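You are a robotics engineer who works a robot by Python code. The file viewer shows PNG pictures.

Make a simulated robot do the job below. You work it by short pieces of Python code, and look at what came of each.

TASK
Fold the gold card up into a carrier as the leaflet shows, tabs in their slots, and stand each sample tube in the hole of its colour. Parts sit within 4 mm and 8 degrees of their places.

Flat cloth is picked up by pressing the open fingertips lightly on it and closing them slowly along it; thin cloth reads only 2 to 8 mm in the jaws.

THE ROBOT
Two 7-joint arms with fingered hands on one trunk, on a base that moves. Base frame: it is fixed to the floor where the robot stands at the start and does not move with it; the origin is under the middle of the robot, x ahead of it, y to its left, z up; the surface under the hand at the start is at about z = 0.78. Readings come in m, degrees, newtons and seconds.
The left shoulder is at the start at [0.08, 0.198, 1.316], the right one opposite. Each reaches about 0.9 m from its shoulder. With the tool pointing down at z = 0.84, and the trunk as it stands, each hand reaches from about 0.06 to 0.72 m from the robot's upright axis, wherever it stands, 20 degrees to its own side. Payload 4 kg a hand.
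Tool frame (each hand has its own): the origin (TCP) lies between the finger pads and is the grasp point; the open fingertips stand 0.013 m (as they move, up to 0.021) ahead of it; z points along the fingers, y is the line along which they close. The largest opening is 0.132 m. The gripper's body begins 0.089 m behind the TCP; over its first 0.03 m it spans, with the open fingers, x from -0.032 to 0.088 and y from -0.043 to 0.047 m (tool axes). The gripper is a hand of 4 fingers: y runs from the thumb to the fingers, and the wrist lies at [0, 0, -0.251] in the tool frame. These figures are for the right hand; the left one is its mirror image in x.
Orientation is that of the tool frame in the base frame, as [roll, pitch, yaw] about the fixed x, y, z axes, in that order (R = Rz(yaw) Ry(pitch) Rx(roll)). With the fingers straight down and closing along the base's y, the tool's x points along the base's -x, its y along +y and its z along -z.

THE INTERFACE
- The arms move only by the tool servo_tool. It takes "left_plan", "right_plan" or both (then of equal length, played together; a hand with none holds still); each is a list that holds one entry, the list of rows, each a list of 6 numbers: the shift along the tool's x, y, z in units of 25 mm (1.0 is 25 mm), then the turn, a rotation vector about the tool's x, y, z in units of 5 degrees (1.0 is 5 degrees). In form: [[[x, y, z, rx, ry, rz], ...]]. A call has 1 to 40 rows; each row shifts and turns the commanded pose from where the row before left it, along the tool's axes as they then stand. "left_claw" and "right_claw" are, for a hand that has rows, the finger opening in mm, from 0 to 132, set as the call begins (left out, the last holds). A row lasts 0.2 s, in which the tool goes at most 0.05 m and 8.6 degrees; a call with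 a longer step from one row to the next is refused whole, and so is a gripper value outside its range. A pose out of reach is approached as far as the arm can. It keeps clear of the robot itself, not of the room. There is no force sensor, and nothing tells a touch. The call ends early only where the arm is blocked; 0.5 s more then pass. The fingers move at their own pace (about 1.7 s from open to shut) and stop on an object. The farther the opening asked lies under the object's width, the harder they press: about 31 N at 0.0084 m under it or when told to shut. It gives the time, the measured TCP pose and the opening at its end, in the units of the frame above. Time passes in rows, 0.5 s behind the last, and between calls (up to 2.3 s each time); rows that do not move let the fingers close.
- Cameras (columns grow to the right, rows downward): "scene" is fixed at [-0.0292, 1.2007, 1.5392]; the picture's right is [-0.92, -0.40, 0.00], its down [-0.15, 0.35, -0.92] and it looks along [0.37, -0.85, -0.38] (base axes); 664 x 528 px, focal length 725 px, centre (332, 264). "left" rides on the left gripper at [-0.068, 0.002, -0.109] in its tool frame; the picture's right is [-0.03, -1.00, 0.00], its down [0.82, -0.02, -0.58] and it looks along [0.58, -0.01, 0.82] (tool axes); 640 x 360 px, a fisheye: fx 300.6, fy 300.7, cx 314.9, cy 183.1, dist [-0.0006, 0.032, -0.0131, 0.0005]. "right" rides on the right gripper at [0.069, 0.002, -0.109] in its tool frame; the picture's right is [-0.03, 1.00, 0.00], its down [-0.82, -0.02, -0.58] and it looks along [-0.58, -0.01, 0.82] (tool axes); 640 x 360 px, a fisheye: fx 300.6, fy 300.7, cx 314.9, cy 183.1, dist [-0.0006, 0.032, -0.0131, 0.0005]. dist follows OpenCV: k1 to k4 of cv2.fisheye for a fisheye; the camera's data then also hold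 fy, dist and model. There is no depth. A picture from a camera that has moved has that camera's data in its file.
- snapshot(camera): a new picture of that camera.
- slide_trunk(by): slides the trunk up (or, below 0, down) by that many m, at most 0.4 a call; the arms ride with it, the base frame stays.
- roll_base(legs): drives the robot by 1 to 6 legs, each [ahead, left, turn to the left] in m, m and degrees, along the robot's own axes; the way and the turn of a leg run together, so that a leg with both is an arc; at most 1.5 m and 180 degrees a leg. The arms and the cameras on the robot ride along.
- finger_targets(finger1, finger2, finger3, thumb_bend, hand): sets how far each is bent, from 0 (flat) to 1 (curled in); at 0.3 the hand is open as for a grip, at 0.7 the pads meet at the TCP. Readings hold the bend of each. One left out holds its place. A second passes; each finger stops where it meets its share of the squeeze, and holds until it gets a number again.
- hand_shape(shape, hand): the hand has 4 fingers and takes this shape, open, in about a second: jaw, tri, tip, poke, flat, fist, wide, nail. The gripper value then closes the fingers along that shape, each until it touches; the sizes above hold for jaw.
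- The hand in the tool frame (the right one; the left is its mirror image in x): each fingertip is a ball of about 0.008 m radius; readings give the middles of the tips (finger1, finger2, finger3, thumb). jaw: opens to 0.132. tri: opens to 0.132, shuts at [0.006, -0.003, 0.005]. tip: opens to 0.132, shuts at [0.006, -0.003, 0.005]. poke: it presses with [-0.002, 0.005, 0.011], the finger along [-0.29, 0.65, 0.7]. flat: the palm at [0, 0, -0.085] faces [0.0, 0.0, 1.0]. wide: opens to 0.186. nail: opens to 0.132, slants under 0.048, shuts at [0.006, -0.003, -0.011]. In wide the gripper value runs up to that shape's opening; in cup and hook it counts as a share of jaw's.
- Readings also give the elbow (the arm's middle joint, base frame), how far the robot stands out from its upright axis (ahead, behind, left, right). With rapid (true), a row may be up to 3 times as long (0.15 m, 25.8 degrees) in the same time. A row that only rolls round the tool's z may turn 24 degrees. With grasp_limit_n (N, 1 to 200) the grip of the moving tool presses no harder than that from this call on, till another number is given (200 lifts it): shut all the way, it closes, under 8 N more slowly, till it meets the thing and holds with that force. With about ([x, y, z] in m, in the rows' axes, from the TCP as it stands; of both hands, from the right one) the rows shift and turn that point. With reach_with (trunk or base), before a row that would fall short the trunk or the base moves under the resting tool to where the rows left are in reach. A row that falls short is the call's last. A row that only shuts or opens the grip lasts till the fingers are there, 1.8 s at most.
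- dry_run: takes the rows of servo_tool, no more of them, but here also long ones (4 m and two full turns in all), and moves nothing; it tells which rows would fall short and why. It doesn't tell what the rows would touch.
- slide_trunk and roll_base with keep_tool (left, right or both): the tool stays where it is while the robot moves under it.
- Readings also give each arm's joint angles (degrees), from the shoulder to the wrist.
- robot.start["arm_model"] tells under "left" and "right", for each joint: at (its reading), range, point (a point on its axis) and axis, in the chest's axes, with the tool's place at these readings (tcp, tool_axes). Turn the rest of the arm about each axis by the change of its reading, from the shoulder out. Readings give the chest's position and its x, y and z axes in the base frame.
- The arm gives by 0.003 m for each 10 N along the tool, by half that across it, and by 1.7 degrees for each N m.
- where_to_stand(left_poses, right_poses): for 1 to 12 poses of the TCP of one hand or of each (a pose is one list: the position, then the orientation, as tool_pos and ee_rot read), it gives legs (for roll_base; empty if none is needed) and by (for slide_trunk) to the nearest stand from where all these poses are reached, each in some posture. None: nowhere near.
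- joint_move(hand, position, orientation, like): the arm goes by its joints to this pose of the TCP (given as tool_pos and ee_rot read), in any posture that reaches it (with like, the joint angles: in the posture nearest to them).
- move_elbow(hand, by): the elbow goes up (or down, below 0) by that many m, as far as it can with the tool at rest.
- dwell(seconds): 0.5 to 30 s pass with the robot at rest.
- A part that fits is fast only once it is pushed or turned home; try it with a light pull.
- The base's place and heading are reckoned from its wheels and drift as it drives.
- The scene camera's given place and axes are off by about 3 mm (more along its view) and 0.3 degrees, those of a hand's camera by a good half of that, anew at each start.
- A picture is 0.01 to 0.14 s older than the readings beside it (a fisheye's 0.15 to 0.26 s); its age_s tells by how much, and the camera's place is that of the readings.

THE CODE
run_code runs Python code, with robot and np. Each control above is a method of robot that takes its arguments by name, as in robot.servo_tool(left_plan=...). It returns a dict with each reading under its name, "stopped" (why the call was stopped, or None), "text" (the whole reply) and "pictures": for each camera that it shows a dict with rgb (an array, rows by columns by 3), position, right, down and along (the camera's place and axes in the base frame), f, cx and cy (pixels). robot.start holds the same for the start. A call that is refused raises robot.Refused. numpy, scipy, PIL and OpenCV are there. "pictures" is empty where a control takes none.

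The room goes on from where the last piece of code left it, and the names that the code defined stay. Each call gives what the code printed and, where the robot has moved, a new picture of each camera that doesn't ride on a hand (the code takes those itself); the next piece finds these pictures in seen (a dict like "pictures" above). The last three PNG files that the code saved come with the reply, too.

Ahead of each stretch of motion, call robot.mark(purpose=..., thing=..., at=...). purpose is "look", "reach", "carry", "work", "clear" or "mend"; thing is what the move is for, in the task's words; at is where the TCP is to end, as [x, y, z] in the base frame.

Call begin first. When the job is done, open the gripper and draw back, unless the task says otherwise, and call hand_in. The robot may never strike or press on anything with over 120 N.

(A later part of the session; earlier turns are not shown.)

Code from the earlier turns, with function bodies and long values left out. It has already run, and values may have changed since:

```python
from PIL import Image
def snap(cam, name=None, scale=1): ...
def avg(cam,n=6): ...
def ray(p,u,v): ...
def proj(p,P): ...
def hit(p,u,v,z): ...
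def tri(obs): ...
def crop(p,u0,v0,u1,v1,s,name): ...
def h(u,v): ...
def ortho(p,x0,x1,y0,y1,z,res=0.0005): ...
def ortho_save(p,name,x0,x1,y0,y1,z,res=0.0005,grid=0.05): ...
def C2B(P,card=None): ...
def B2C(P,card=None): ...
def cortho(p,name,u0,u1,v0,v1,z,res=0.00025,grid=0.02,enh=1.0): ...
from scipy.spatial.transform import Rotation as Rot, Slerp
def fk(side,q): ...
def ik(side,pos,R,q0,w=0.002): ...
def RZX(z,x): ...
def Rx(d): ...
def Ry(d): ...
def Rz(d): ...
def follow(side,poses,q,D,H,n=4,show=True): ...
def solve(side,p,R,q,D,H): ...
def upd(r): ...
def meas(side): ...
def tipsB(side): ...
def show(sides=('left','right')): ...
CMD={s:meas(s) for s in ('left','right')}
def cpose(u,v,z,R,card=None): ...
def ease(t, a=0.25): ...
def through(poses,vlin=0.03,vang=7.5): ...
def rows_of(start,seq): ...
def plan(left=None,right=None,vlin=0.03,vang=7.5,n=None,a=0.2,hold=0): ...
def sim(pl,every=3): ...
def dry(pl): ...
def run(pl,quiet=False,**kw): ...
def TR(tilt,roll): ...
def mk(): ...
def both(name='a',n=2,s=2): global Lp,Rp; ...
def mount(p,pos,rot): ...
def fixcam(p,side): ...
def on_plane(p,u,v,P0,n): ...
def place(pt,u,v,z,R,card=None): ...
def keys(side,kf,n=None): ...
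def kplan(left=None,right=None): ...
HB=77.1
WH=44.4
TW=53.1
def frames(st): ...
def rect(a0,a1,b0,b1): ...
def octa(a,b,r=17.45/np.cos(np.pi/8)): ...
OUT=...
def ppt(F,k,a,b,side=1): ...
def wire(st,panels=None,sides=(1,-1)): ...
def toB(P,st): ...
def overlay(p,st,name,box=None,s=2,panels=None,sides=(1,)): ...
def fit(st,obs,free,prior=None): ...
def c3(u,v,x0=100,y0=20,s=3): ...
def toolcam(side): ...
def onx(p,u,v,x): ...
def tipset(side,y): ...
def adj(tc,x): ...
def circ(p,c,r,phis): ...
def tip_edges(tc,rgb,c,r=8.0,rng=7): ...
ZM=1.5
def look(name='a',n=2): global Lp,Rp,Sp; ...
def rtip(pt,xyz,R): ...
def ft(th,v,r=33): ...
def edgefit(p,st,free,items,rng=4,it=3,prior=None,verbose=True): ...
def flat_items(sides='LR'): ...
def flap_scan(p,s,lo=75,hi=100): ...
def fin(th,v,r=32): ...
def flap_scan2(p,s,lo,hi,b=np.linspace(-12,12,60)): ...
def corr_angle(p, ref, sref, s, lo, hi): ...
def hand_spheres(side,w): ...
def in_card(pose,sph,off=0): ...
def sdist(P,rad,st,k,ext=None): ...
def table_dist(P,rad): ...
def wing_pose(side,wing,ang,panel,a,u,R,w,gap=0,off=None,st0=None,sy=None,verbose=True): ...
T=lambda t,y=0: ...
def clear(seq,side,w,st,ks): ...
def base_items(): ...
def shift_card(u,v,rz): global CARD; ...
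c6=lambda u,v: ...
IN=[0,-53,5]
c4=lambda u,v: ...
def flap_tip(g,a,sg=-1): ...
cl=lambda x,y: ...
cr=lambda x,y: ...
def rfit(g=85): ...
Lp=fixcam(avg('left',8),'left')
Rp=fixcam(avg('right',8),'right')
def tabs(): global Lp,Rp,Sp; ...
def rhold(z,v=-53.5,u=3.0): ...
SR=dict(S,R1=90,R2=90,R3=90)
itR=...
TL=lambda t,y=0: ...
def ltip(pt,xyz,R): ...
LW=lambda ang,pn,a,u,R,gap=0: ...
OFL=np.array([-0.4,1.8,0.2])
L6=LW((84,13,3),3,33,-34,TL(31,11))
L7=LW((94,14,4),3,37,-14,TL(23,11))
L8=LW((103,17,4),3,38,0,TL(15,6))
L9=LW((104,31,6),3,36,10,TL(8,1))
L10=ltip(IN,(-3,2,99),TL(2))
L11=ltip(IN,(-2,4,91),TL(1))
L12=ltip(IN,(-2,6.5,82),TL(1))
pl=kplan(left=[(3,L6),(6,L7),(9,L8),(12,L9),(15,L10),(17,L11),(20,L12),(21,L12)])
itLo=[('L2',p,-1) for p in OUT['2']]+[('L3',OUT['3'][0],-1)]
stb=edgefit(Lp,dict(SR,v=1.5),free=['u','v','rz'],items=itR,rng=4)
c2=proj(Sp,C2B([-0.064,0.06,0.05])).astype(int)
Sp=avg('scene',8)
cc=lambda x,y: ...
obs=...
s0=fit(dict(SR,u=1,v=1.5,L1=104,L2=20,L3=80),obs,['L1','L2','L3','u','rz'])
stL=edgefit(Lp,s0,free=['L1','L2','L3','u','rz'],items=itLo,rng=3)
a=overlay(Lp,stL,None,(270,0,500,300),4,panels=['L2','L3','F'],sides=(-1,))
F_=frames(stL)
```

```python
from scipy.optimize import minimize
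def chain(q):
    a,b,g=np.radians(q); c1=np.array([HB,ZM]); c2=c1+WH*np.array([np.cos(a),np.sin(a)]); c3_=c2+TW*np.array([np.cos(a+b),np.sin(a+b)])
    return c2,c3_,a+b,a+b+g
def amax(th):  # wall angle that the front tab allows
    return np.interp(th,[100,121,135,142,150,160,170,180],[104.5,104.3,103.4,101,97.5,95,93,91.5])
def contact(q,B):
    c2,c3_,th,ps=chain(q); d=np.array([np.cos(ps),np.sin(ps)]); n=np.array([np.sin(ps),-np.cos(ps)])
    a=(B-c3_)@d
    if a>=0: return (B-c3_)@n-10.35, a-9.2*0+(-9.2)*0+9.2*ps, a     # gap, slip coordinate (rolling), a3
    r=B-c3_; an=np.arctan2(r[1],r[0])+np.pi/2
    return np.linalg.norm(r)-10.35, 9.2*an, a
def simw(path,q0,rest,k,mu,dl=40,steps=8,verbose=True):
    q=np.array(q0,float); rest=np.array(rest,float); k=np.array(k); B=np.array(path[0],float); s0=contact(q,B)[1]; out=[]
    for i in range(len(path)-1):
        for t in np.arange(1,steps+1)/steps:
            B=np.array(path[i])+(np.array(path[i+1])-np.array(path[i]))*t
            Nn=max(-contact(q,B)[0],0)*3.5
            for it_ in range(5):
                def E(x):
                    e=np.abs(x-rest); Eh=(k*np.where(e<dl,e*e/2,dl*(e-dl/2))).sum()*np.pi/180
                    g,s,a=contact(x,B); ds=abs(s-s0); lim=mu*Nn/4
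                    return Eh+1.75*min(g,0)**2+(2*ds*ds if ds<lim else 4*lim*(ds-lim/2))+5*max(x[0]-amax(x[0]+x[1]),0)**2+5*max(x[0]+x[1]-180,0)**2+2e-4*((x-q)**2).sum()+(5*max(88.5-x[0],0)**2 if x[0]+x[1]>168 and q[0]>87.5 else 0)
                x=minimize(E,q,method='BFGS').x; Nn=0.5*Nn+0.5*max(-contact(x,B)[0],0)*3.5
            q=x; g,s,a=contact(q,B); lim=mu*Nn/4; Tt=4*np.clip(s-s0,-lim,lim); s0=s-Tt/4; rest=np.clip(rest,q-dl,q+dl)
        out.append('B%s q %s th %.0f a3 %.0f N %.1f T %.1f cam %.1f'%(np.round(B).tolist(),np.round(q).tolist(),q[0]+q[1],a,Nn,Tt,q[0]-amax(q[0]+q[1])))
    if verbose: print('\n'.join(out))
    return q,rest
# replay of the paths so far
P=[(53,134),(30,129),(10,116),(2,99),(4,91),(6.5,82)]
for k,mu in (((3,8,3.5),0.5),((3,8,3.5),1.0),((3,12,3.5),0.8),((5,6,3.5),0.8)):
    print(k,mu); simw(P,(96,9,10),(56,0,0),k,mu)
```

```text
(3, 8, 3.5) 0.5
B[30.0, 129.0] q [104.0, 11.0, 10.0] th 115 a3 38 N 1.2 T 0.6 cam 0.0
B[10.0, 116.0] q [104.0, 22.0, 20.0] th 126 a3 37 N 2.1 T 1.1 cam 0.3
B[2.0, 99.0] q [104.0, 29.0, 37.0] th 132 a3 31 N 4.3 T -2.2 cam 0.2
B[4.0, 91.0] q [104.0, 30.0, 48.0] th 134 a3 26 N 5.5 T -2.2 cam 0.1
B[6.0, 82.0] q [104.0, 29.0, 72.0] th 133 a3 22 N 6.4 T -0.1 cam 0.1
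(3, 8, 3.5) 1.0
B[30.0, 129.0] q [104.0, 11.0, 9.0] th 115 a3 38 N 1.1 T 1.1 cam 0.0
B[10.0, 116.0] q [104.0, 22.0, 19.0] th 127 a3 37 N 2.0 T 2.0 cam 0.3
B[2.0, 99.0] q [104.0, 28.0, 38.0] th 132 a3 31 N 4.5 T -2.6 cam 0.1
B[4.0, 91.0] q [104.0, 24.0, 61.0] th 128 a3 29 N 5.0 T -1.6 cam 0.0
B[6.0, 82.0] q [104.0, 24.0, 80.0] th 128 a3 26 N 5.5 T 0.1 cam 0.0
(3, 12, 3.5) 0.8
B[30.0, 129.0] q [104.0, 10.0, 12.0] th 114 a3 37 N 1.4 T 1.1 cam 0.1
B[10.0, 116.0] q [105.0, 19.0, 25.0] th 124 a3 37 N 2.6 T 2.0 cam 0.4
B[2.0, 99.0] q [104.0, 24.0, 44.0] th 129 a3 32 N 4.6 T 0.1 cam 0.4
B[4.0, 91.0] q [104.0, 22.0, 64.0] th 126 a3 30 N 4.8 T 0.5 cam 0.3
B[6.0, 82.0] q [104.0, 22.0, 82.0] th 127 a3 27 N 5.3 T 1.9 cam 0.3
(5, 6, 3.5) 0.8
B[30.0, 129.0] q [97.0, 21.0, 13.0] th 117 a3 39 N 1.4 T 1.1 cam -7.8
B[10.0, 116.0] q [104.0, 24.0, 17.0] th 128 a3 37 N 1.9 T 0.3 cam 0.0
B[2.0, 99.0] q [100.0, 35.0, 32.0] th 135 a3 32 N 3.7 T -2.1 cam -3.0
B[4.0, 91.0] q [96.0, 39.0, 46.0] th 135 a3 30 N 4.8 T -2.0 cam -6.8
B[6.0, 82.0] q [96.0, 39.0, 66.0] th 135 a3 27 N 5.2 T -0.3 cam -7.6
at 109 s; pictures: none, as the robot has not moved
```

```python
P=[(26.3,95.5),(26,90),(23,83),(20,76),(17.5,68),(15,58),(14,50),(14,44)]
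for k,mu in (((3,8,3.5),0.5),((3,8,3.5),1.0),((3,16,3.5),0.5),((3,16,3.5),1.0),((6,16,3.5),0.7),((1.5,12,3.5),0.7)):
    print(k,mu); simw(P,(104,16.6,85),(64,0,45.5),k,mu)
```

```text
(3, 8, 3.5) 0.5
B[26.0, 90.0] q [98.0, 30.0, 76.0] th 128 a3 10 N 10.8 T -0.2 cam -5.4
B[23.0, 83.0] q [96.0, 41.0, 76.0] th 137 a3 9 N 13.1 T 1.0 cam -6.7
B[20.0, 76.0] q [92.0, 55.0, 69.0] th 147 a3 8 N 10.7 T 0.8 cam -6.5
B[18.0, 68.0] q [90.0, 66.0, 64.0] th 157 a3 7 N 9.4 T 0.8 cam -5.4
B[15.0, 58.0] q [90.0, 77.0, 60.0] th 168 a3 6 N 8.4 T 1.0 cam -3.3
B[14.0, 50.0] q [90.0, 86.0, 57.0] th 176 a3 5 N 7.8 T 1.2 cam -1.6
B[14.0, 44.0] q [90.0, 90.0, 60.0] th 180 a3 6 N 9.0 T 4.5 cam -1.4
(3, 8, 3.5) 1.0
B[26.0, 90.0] q [98.0, 30.0, 76.0] th 128 a3 10 N 10.8 T -0.2 cam -5.4
B[23.0, 83.0] q [96.0, 41.0, 76.0] th 137 a3 9 N 13.1 T 1.0 cam -6.7
B[20.0, 76.0] q [92.0, 55.0, 69.0] th 147 a3 8 N 10.7 T 0.8 cam -6.5
B[18.0, 68.0] q [90.0, 66.0, 64.0] th 157 a3 7 N 9.4 T 0.8 cam -5.4
B[15.0, 58.0] q [90.0, 77.0, 60.0] th 168 a3 6 N 8.4 T 1.0 cam -3.3
B[14.0, 50.0] q [90.0, 86.0, 57.0] th 176 a3 5 N 7.8 T 1.2 cam -1.6
B[14.0, 44.0] q [91.0, 90.0, 59.0] th 181 a3 6 N 10.6 T 7.2 cam -0.5
(3, 16, 3.5) 0.5
B[26.0, 90.0] q [104.0, 18.0, 85.0] th 123 a3 10 N 15.1 T 1.8 cam 0.2
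B[23.0, 83.0] q [104.0, 26.0, 92.0] th 130 a3 8 N 20.2 T 6.2 cam 0.2
B[20.0, 76.0] q [102.0, 36.0, 92.0] th 139 a3 8 N 24.2 T 10.2 cam 0.3
B[18.0, 68.0] q [97.0, 54.0, 84.0] th 151 a3 7 N 21.5 T 8.2 cam 0.2
B[15.0, 58.0] q [94.0, 70.0, 75.0] th 164 a3 6 N 17.3 T 6.7 cam 0.2
B[14.0, 50.0] q [94.0, 61.0, 105.0] th 155 a3 20 N 9.5 T 4.8 cam -2.0
B[14.0, 44.0] q [86.0, 50.0, 110.0] th 136 a3 47 N 3.0 T 1.5 cam -17.1
(3, 16, 3.5) 1.0
B[26.0, 90.0] q [104.0, 18.0, 85.0] th 123 a3 10 N 15.1 T 1.8 cam 0.2
B[23.0, 83.0] q [104.0, 26.0, 92.0] th 130 a3 8 N 20.2 T 6.2 cam 0.2
B[20.0, 76.0] q [102.0, 36.0, 92.0] th 139 a3 8 N 24.2 T 10.2 cam 0.3
B[18.0, 68.0] q [97.0, 54.0, 84.0] th 151 a3 7 N 21.5 T 8.2 cam 0.2
B[15.0, 58.0] q [94.0, 70.0, 75.0] th 164 a3 6 N 17.3 T 6.7 cam 0.2
B[14.0, 50.0] q [93.0, 81.0, 69.0] th 174 a3 5 N 13.8 T 7.1 cam 0.3
B[14.0, 44.0] q [92.0, 88.0, 65.0] th 180 a3 5 N 11.8 T 8.2 cam 0.4
(6, 16, 3.5) 0.7
B[26.0, 90.0] q [104.0, 19.0, 84.0] th 123 a3 10 N 14.7 T 1.9 cam -0.4
B[23.0, 83.0] q [104.0, 27.0, 92.0] th 130 a3 8 N 20.1 T 6.0 cam -0.0
B[20.0, 76.0] q [102.0, 37.0, 91.0] th 139 a3 8 N 23.9 T 9.3 cam 0.1
B[18.0, 68.0] q [97.0, 55.0, 82.0] th 152 a3 7 N 20.6 T 7.4 cam -0.3
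B[15.0, 58.0] q [94.0, 70.0, 74.0] th 164 a3 6 N 17.0 T 6.2 cam 0.0
B[14.0, 50.0] q [93.0, 81.0, 68.0] th 174 a3 5 N 13.6 T 6.8 cam 0.2
B[14.0, 44.0] q [92.0, 88.0, 65.0] th 180 a3 5 N 11.7 T 8.2 cam 0.3
(1.5, 12, 3.5) 0.7
B[26.0, 90.0] q [104.0, 19.0, 84.0] th 123 a3 9 N 14.9 T 0.4 cam 0.1
B[23.0, 83.0] q [104.0, 27.0, 91.0] th 131 a3 8 N 20.1 T 3.9 cam -0.2
B[20.0, 76.0] q [101.0, 39.0, 89.0] th 140 a3 7 N 22.8 T 5.9 cam -0.4
B[18.0, 68.0] q [95.0, 58.0, 78.0] th 153 a3 6 N 17.2 T 3.7 cam -1.6
B[15.0, 58.0] q [93.0, 72.0, 71.0] th 166 a3 5 N 14.7 T 3.0 cam -0.6
B[14.0, 50.0] q [92.0, 82.0, 65.0] th 175 a3 5 N 12.3 T 3.5 cam 0.1
B[14.0, 44.0] q [92.0, 89.0, 63.0] th 180 a3 5 N 11.5 T 7.5 cam 0.2
at 109 s; pictures: none, as the robot has not moved
```

```python
FT=[18,-53,5]; BT=[-18,-53,5]
nf=np.array([0,-0.445,0.896]); df=np.array([0,-0.896,-0.445])
rv=lambda ax,d:Rot.from_rotvec(np.radians(d)*np.array(ax)/np.linalg.norm(ax)).as_matrix()
ft0=B2C(CMD['left'][0]+CMD['left'][1]@np.array(FT)/1000)*1000; print(ft0)
def Rw(s,lift=0):
    R=rv(nf,42.7*s)@rv(df,lift)@TL(1)
    return rv(R[:,0],8*s)@R          # keep the wrist from leaning to the right arm
def walk(s,lift): return place(FT,*ft0,Rw(s,lift))
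ps=walk(1,0); bt=B2C(ps[0]+ps[1]@np.array(BT)/1000)*1000; print(bt,'wrist',B2C(ps[0]-0.251*ps[1][:,2])*1000)
Rb=lambda f:Slerp([0,1],Rot.from_matrix([Rw(1),TL(1)]))(f).as_matrix()
def drive(v,z,f): return place(BT,bt[0],v+1.0,z,Rb(f))
kf=[(1,walk(0.06,3)),(3,walk(0.42,5)),(5,walk(0.8,4)),(7,walk(1,0.5)),(9,drive(28.9,88.5,0.03)),(11,drive(25.9,81.5,0.2)),(14,drive(22.9,74,0.45)),(15,drive(22.9,74,0.45))]
pl=kplan(left=kf); sim(pl,2); dry(pl)
sph=hand_spheres('left',90); so=hand_spheres('right',94); Po=in_card(meas('right'),so)
print([int((np.linalg.norm(in_card(p,sph)[:,None]-Po[None],axis=2)-sph[:,3][:,None]-so[:,3][None]).min()) for p in pl['left']])
for p in pl['left'][:7]:
    P=in_card(p,sph,OFL); print([np.round(sdist(P[i:i+18],sph[i:i+18,3],stL,'L3').min(),1) for i in (0,18,36,54)],np.round(sdist(P,sph[:,3],stL,'L2').min(),1))
```

```text
[-20.3973   8.3     81.8859]
[ 5.8661 30.0958 93.3391] wrist [-138.1755   59.9764  310.1989]
TOO FAST left 7.691600906842055 8.634359509102383
left 0 [ -18.   -7.   67.   45.  134.  126. -114.] 0.0 0.0
left 2 [-20. -19.  69.  59. 137. 116. -95.] 0.0 0.0
left 4 [-24. -28.  68.  68. 136. 108. -72.] 0.0 0.0
left 6 [-25. -31.  67.  71. 136. 105. -60.] 0.0 0.0
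left 8 [-25. -30.  67.  71. 137. 105. -62.] 0.0 0.0
left 10 [-22. -27.  67.  67. 139. 108. -72.] 0.0 0.0
left 12 [-20. -23.  67.  62. 139. 113. -84.] 0.0 0.0
left 14 [-20. -22.  67.  61. 139. 114. -87.] 0.0 0.0
15 rows; every row is in reach
left fingertips at the last pose, as now bent (base frame): [[0.353, -0.04, 0.843], [0.319, -0.047, 0.835], [0.337, -0.151, 0.847], [0.371, -0.143, 0.854]]
[51, 51, 50, 50, 49, 49, 49, 49, 49, 48, 48, 48, 49, 49, 49]
[np.float64(64.3), np.float64(-3.5), np.float64(64.6), np.float64(-1.0)] 21.9
[np.float64(63.6), np.float64(-3.5), np.float64(67.4), np.float64(-0.5)] 18.3
[np.float64(61.9), np.float64(-3.5), np.float64(69.6), np.float64(0.2)] 13.8
[np.float64(57.7), np.float64(-3.2), np.float64(70.0), np.float64(0.2)] 9.6
[np.float64(54.4), np.float64(-3.5), np.float64(68.9), np.float64(-0.4)] 5.9
[np.float64(52.4), np.float64(-3.0), np.float64(66.6), np.float64(-1.3)] 3.3
[np.float64(51.9), np.float64(-3.5), np.float64(65.0), np.float64(-2.6)] 1.3
at 109 s; pictures: scene
```

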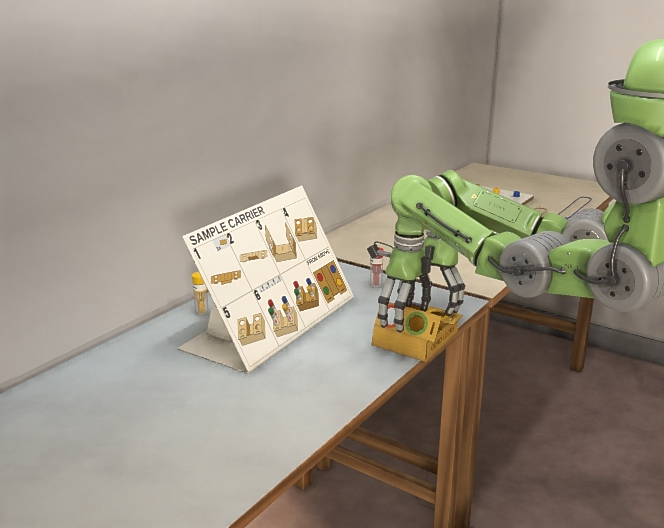

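```python
kf=[(1,walk(0.03,4)),(3,walk(0.33,7)),(6,walk(0.82,6)),(8,walk(1,1)),(10,drive(28.9,88.5,0.03)),(12,drive(25.9,81.5,0.2)),(15,drive(22.9,74,0.45)),(16,drive(22.9,74,0.45))]
pl=kplan(left=kf)
robot.mark(purpose='mend',thing='left top of the card: press nearer its crease and fold it over',at=[float(x) for x in kf[-1][1][0]])
run(pl); show(('right',))
look()
def lfit(q0,rng=6):
    global stL
    stb=edgefit(Lp,dict(SR,v=1.5,u=0.8),free=['u','v','rz'],items=itR,rng=4)
    best=None
    stL=edgefit(Lp,dict(SR,u=0.8,v=1.5,rz=-0.5,L1=q0[0],L2=q0[1],L3=q0[2]),free=['L1','L2'],items=itLo[:4],rng=rng)
    stL=edgefit(Rp,stL,free=['L3'],items=itLo[4:],rng=rng)
    a=overlay(Lp,stL,None,(230,0,560,330),3,panels=['L2','L3','F'],sides=(-1,))
    b=overlay(Rp,dict(stL,u=1.5,v=-1,rz=0),None,(180,120,510,340),3,panels=['L2','L3'],sides=(-1,))
    Image.fromarray(np.vstack([a,b])).save('b.png')
    crop(Sp,c2[0]-35,c2[1]-35,c2[0]+35,c2[1]+35,12,'s')
lfit((96,48,75))
```

```text
t 112.6 stopped None robot [-0.1587, -0.0604, -11.1] chest [-0.1608, -0.0611, 1.2909]
left card mm [-27.9  65.7  75.3] rot [-172.8, 12.4, -168.6] w 0.0901 q [-19.5, -20.8, 63.5, 65.8, 138.6, 116.0, -88.0]
    tips [[-27.7, 121.4, 67.4], [-60.6, 108.4, 60.6], [-25.4, 10.9, 73.1], [7.8, 19.9, 81.3]]
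left meas-cmd mm [ 1.6 -1.6  5.8] deg [-0.7 -0.8 -0.2]
t 112.6 stopped None robot [-0.1587, -0.0604, -11.1] chest [-0.1608, -0.0611, 1.2909]
right card mm [  5.5 -71.7  58.3] rot [-179.9, 12.8, -99.5] w 0.0945 q [-8.4, 5.9, 38.9, 61.8, 144.5, 132.3, -38.2]
    tips [[-48.4, -88.2, 47.8], [-48.9, -51.9, 56.3], [60.4, -52.9, 57.0], [61.5, -89.2, 49.6]]
{'u': 1.3, 'v': 3.06, 'rz': -0.13} n 60 med px 0.26
{'L1': 102.52, 'L2': 32.18} n 72 med px 0.31
{'L3': 86.74} n 11 med px 1.16
at 113 s; pictures: scene, a.png, b.png, s.png
```

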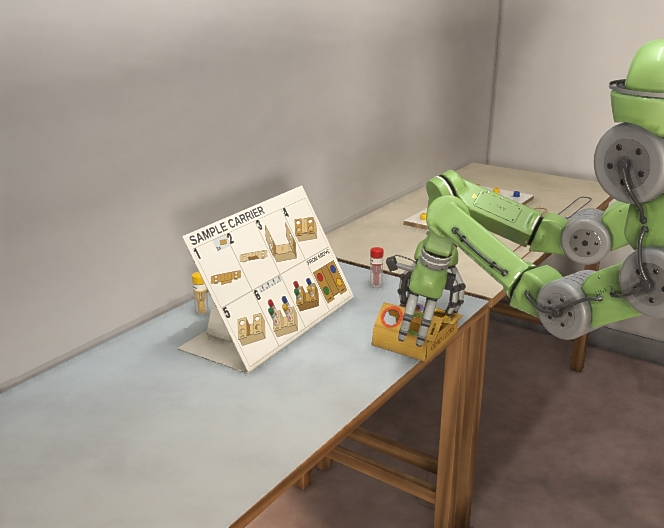

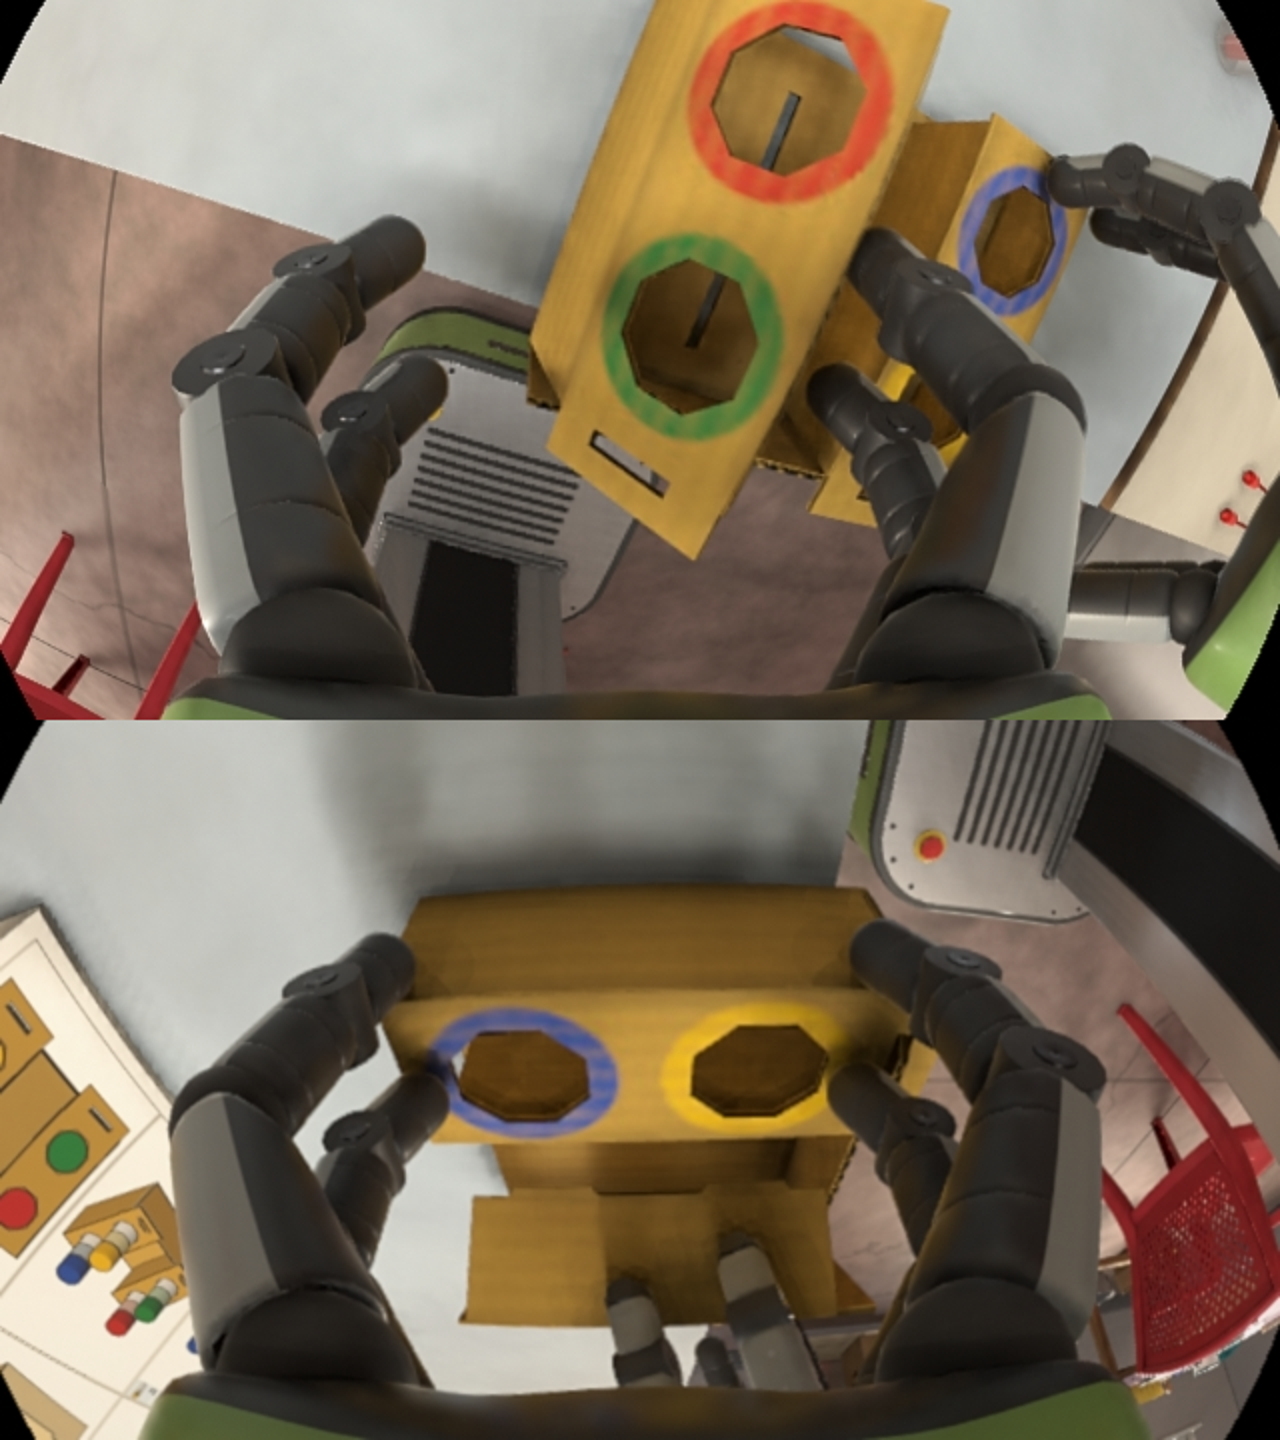

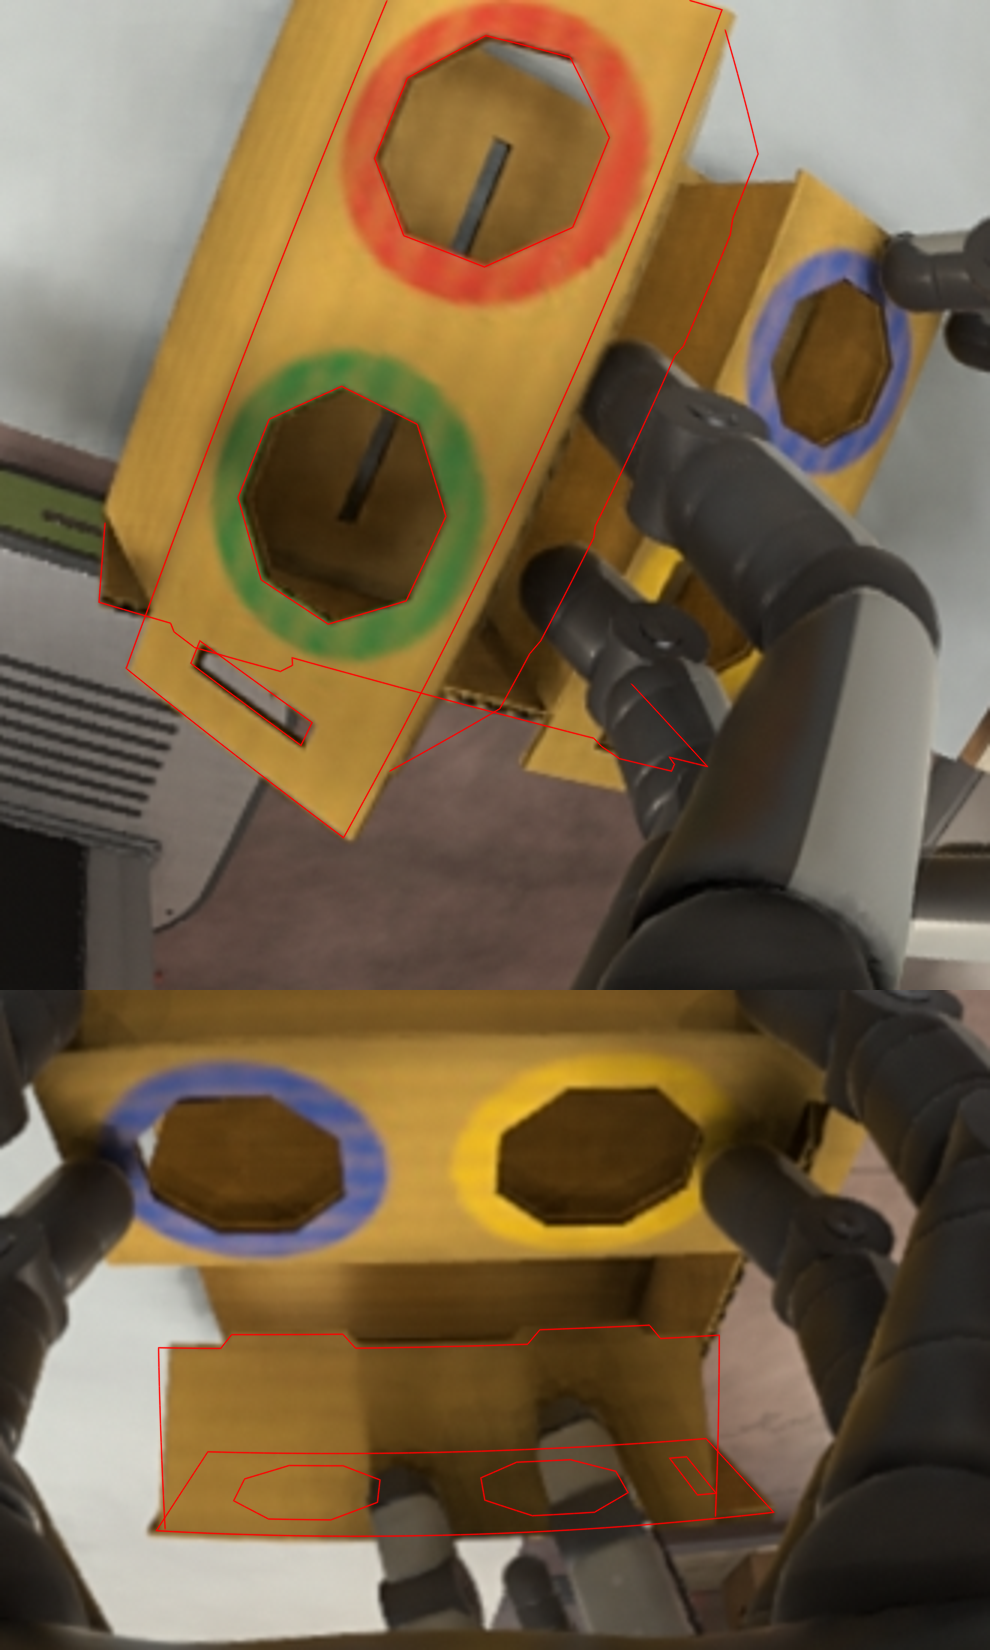

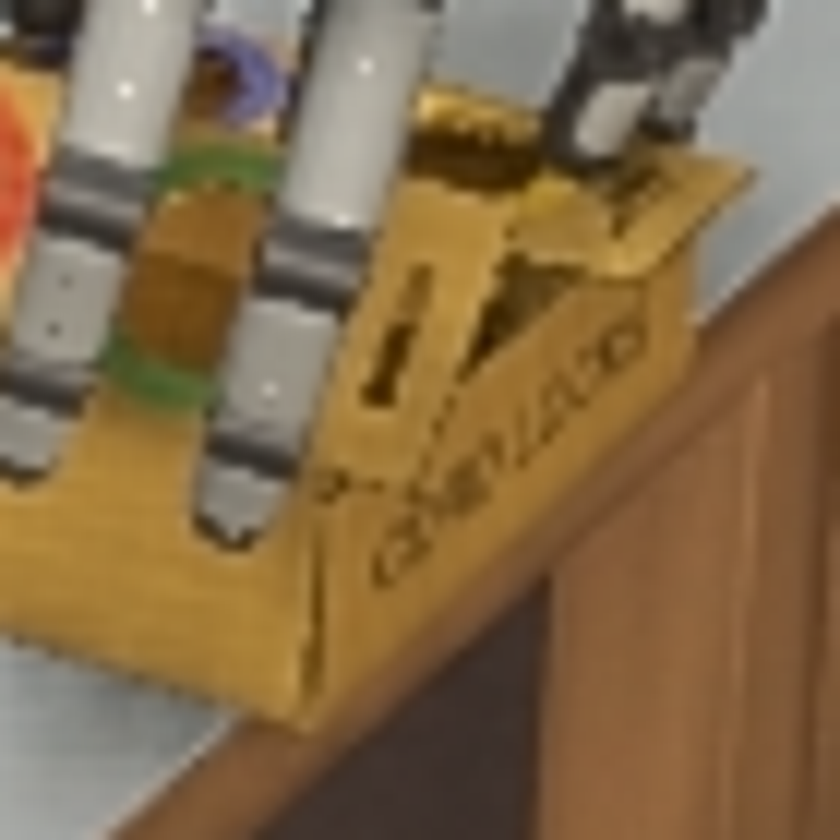

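```python
crop(Rp,215,215,455,320,6,'c')
obs=[(Rp,'L3',43,59,-1,*h(473,1197-720)),(Rp,'L3',43,-58.5,-1,*h(827,1197-720)),(Rp,'L2',TW+1,64.5,-1,*h(460,1321-720)),(Rp,'L2',TW+1,-75.8,-1,*h(876,1308-720))]
s0=fit(dict(stL,u=1.5,v=0,rz=0,L3=100),obs,['L3','u','v'])
for P in ([(26.5,96),(27.2,90),(24,83),(20.5,75),(17,67),(14.5,57),(13.5,50),(13.5,45)],[(26.5,96),(27.2,90),(24,83),(20.5,75),(19,67),(17,57),(16.5,50),(16,45)]):
  for k,mu in (((3,16,3.5),0.6),((3,16,3.5),1.0),((1.5,14,3),0.8)):
    print(k,mu); simw(P,(104,16.6,85),(64,0,45.5),k,mu)
```

```text
{'L3': 95.82, 'u': 2.08, 'v': 1.84} rms px 1.85
(3, 16, 3.5) 0.6
B[27.0, 90.0] q [104.0, 18.0, 87.0] th 122 a3 9 N 16.4 T 2.0 cam 0.1
B[24.0, 83.0] q [104.0, 26.0, 94.0] th 130 a3 8 N 22.0 T 6.6 cam 0.1
B[20.0, 75.0] q [102.0, 38.0, 92.0] th 140 a3 8 N 26.5 T 10.5 cam 0.2
B[17.0, 67.0] q [97.0, 56.0, 81.0] th 153 a3 6 N 20.5 T 7.8 cam 0.2
B[14.0, 57.0] q [94.0, 72.0, 73.0] th 166 a3 6 N 15.8 T 7.1 cam 0.3
B[14.0, 50.0] q [93.0, 80.0, 70.0] th 173 a3 6 N 12.9 T 7.7 cam 0.4
B[14.0, 45.0] q [90.0, 53.0, 108.0] th 143 a3 38 N 3.7 T 2.2 cam -10.7
(3, 16, 3.5) 1.0
B[27.0, 90.0] q [104.0, 18.0, 87.0] th 122 a3 9 N 16.4 T 2.0 cam 0.1
B[24.0, 83.0] q [104.0, 26.0, 94.0] th 130 a3 8 N 22.0 T 6.6 cam 0.1
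B[20.0, 75.0] q [102.0, 38.0, 92.0] th 140 a3 8 N 26.5 T 10.5 cam 0.2
B[17.0, 67.0] q [97.0, 56.0, 81.0] th 153 a3 6 N 20.5 T 7.8 cam 0.2
B[14.0, 57.0] q [94.0, 72.0, 73.0] th 166 a3 6 N 15.8 T 7.1 cam 0.3
B[14.0, 50.0] q [93.0, 81.0, 67.0] th 174 a3 5 N 12.3 T 7.9 cam 0.5
B[14.0, 45.0] q [92.0, 87.0, 65.0] th 179 a3 5 N 10.5 T 8.7 cam 0.6
(1.5, 14, 3) 0.8
B[27.0, 90.0] q [104.0, 18.0, 90.0] th 122 a3 9 N 14.8 T 2.6 cam 0.2
B[24.0, 83.0] q [104.0, 26.0, 97.0] th 130 a3 8 N 20.5 T 7.2 cam 0.1
B[20.0, 75.0] q [102.0, 39.0, 95.0] th 140 a3 7 N 24.8 T 10.6 cam 0.1
B[17.0, 67.0] q [97.0, 57.0, 84.0] th 154 a3 6 N 18.9 T 7.4 cam 0.1
B[14.0, 57.0] q [94.0, 72.0, 75.0] th 166 a3 5 N 14.3 T 6.6 cam 0.2
B[14.0, 50.0] q [93.0, 82.0, 70.0] th 174 a3 5 N 10.9 T 7.2 cam 0.4
B[14.0, 45.0] q [92.0, 87.0, 69.0] th 179 a3 5 N 9.6 T 7.7 cam 0.5
(3, 16, 3.5) 0.6
B[27.0, 90.0] q [104.0, 18.0, 87.0] th 122 a3 9 N 16.4 T 2.0 cam 0.1
B[24.0, 83.0] q [104.0, 26.0, 94.0] th 130 a3 8 N 22.0 T 6.6 cam 0.1
B[20.0, 75.0] q [102.0, 38.0, 92.0] th 140 a3 8 N 26.5 T 10.5 cam 0.2
B[19.0, 67.0] q [95.0, 58.0, 82.0] th 153 a3 6 N 22.2 T 7.3 cam -1.6
B[17.0, 57.0] q [92.0, 74.0, 74.0] th 166 a3 5 N 18.6 T 5.9 cam -1.6
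B[16.0, 50.0] q [91.0, 83.0, 70.0] th 174 a3 4 N 17.1 T 5.4 cam -1.2
B[16.0, 45.0] q [92.0, 88.0, 67.0] th 180 a3 4 N 16.3 T 5.3 cam 0.0
(3, 16, 3.5) 1.0
B[27.0, 90.0] q [104.0, 18.0, 87.0] th 122 a3 9 N 16.4 T 2.0 cam 0.1
B[24.0, 83.0] q [104.0, 26.0, 94.0] th 130 a3 8 N 22.0 T 6.6 cam 0.1
B[20.0, 75.0] q [102.0, 38.0, 92.0] th 140 a3 8 N 26.5 T 10.5 cam 0.2
B[19.0, 67.0] q [95.0, 58.0, 82.0] th 153 a3 6 N 22.2 T 7.3 cam -1.6
B[17.0, 57.0] q [92.0, 74.0, 74.0] th 166 a3 5 N 18.6 T 5.9 cam -1.6
B[16.0, 50.0] q [91.0, 83.0, 70.0] th 174 a3 4 N 17.1 T 5.4 cam -1.2
B[16.0, 45.0] q [92.0, 88.0, 67.0] th 180 a3 4 N 16.3 T 5.3 cam 0.0
(1.5, 14, 3) 0.8
B[27.0, 90.0] q [104.0, 18.0, 90.0] th 122 a3 9 N 14.8 T 2.6 cam 0.2
B[24.0, 83.0] q [104.0, 26.0, 97.0] th 130 a3 8 N 20.5 T 7.2 cam 0.1
B[20.0, 75.0] q [102.0, 39.0, 95.0] th 140 a3 7 N 24.8 T 10.6 cam 0.1
B[19.0, 67.0] q [94.0, 59.0, 84.0] th 154 a3 6 N 19.8 T 7.1 cam -2.1
B[17.0, 57.0] q [92.0, 74.0, 76.0] th 166 a3 5 N 16.7 T 5.6 cam -1.9
B[16.0, 50.0] q [91.0, 83.0, 72.0] th 174 a3 4 N 15.4 T 5.2 cam -1.4
B[16.0, 45.0] q [91.0, 89.0, 69.0] th 180 a3 3 N 14.7 T 4.9 cam -0.2
at 113 s; pictures: c.png
```

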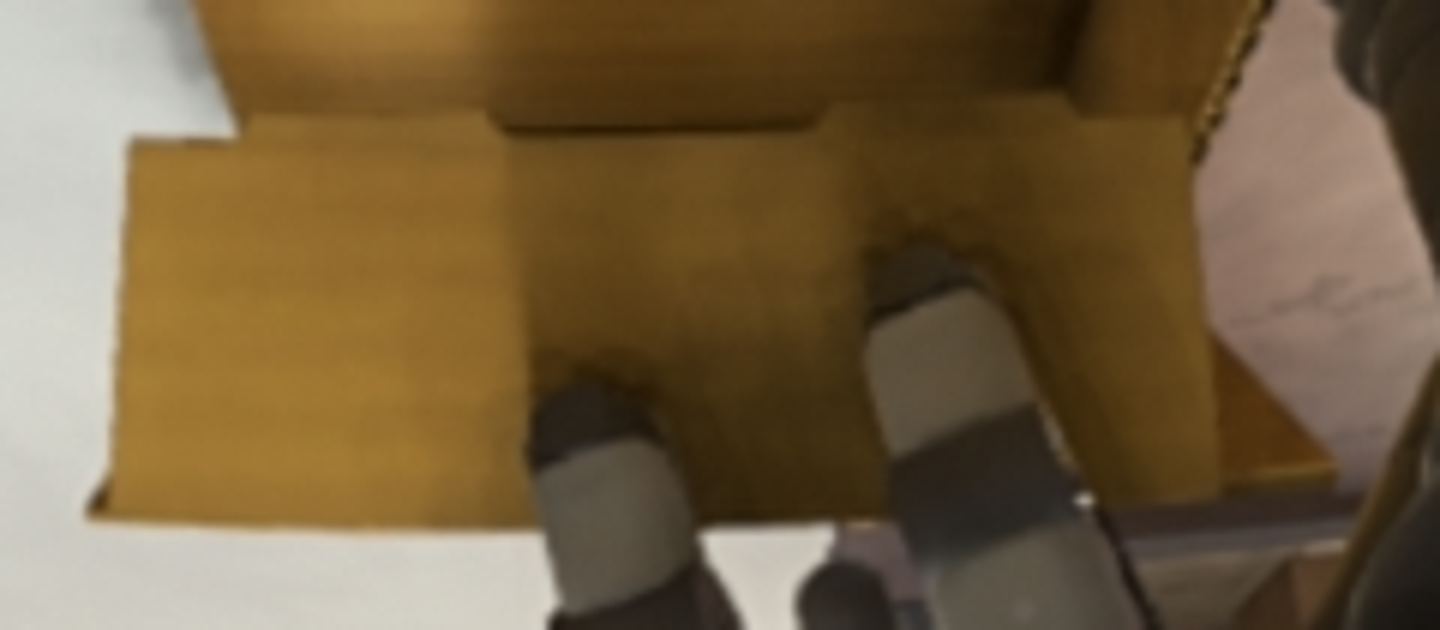

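```python
def RL(pitch,yaw,out=0): 
    R=Rz(yaw)@TR(pitch,0); return rv(R[:,0],out)@R
print(np.round(Rb(0.45),2)); print(np.round(RL(12.4,21,7.2),2))
def drv(v,z,R,u=7.0): return place(BT,u,v+1.0,z,R)
kf=[(3,drv(21.6,66,RL(20,21,6),6.5)),(7,drv(19.6,56,RL(28,21,4.5),5.5)),(8,drv(19.6,56,RL(28,21,4.5),5.5))]
pl=kplan(left=kf); sim(pl,2)
print([int((np.linalg.norm(in_card(p,sph)[:,None]-Po[None],axis=2)-sph[:,3][:,None]-so[:,3][None]).min()) for p in pl['left']])
clear(pl['left'],'left',90,SR,['R2','R3','F'])
robot.mark(purpose='work',thing='left top of the card: down onto the front tab',at=[float(x) for x in kf[-1][1][0]])
run(pl); show(('right',))
look(); lfit((92,74,75))
```

```text
[[-0.91 -0.33  0.23]
 [-0.35  0.94 -0.03]
 [-0.21 -0.11 -0.97]]
[[-0.91 -0.33  0.24]
 [-0.35  0.94 -0.04]
 [-0.21 -0.12 -0.97]]
left 0 [-20. -21.  63.  65. 138. 114. -87.] 0.0 0.0
left 2 [-23. -24.  61.  69. 136. 106. -80.] 0.0 0.0
left 4 [-26. -26.  59.  71. 134. 101. -74.] 0.0 0.0
left 6 [-28. -27.  58.  71. 132.  98. -71.] 0.0 0.0
left 7 [-28. -27.  58.  71. 132.  98. -71.] 0.0 0.0
[48, 46, 44, 42, 40, 38, 37, 37]
25 25 25 24 22 20 20 20
t 115.3 stopped None robot [-0.1587, -0.0603, -11.1] chest [-0.1594, -0.0605, 1.2899]
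left card mm [-27.6  63.7  48.8] rot [-175.3, 28.0, -168.5] w 0.0896 q [-28.3, -26.3, 56.2, 73.7, 131.5, 98.5, -71.2]
    tips [[-27.4, 120.0, 48.7], [-57.2, 108.0, 32.5], [-22.4, 8.9, 39.1], [8.6, 20.1, 56.6]]
left meas-cmd mm [ 1.2 -0.7  0.5] deg [-0.2 -0.1  0. ]
t 115.3 stopped None robot [-0.1587, -0.0603, -11.1] chest [-0.1594, -0.0605, 1.2899]
right card mm [  6.  -71.8  58.1] rot [180.0, 12.7, -99.5] w 0.0935 q [-8.4, 5.9, 39.0, 61.8, 144.4, 132.4, -38.3]
    tips [[-47.9, -88.3, 47.7], [-49.6, -52.9, 57.3], [60.0, -53.2, 56.9], [62.0, -89.2, 49.3]]
{'u': 1.2, 'v': -0.11, 'rz': 1.11} n 46 med px 0.21
numpy/_core/fromnumeric.py:3860: RuntimeWarning: Mean of empty slice.
  return _methods._mean(a, axis=axis, dtype=dtype,
numpy/_core/_methods.py:144: RuntimeWarning: invalid value encountered in scalar divide
  ret = ret.dtype.type(ret / rcount)
{'L1': 92.0, 'L2': 74.0} n 0 med px nan
{'L3': 63.69} n 17 med px 0.22
at 115 s; pictures: scene, a.png, b.png, s.png
```

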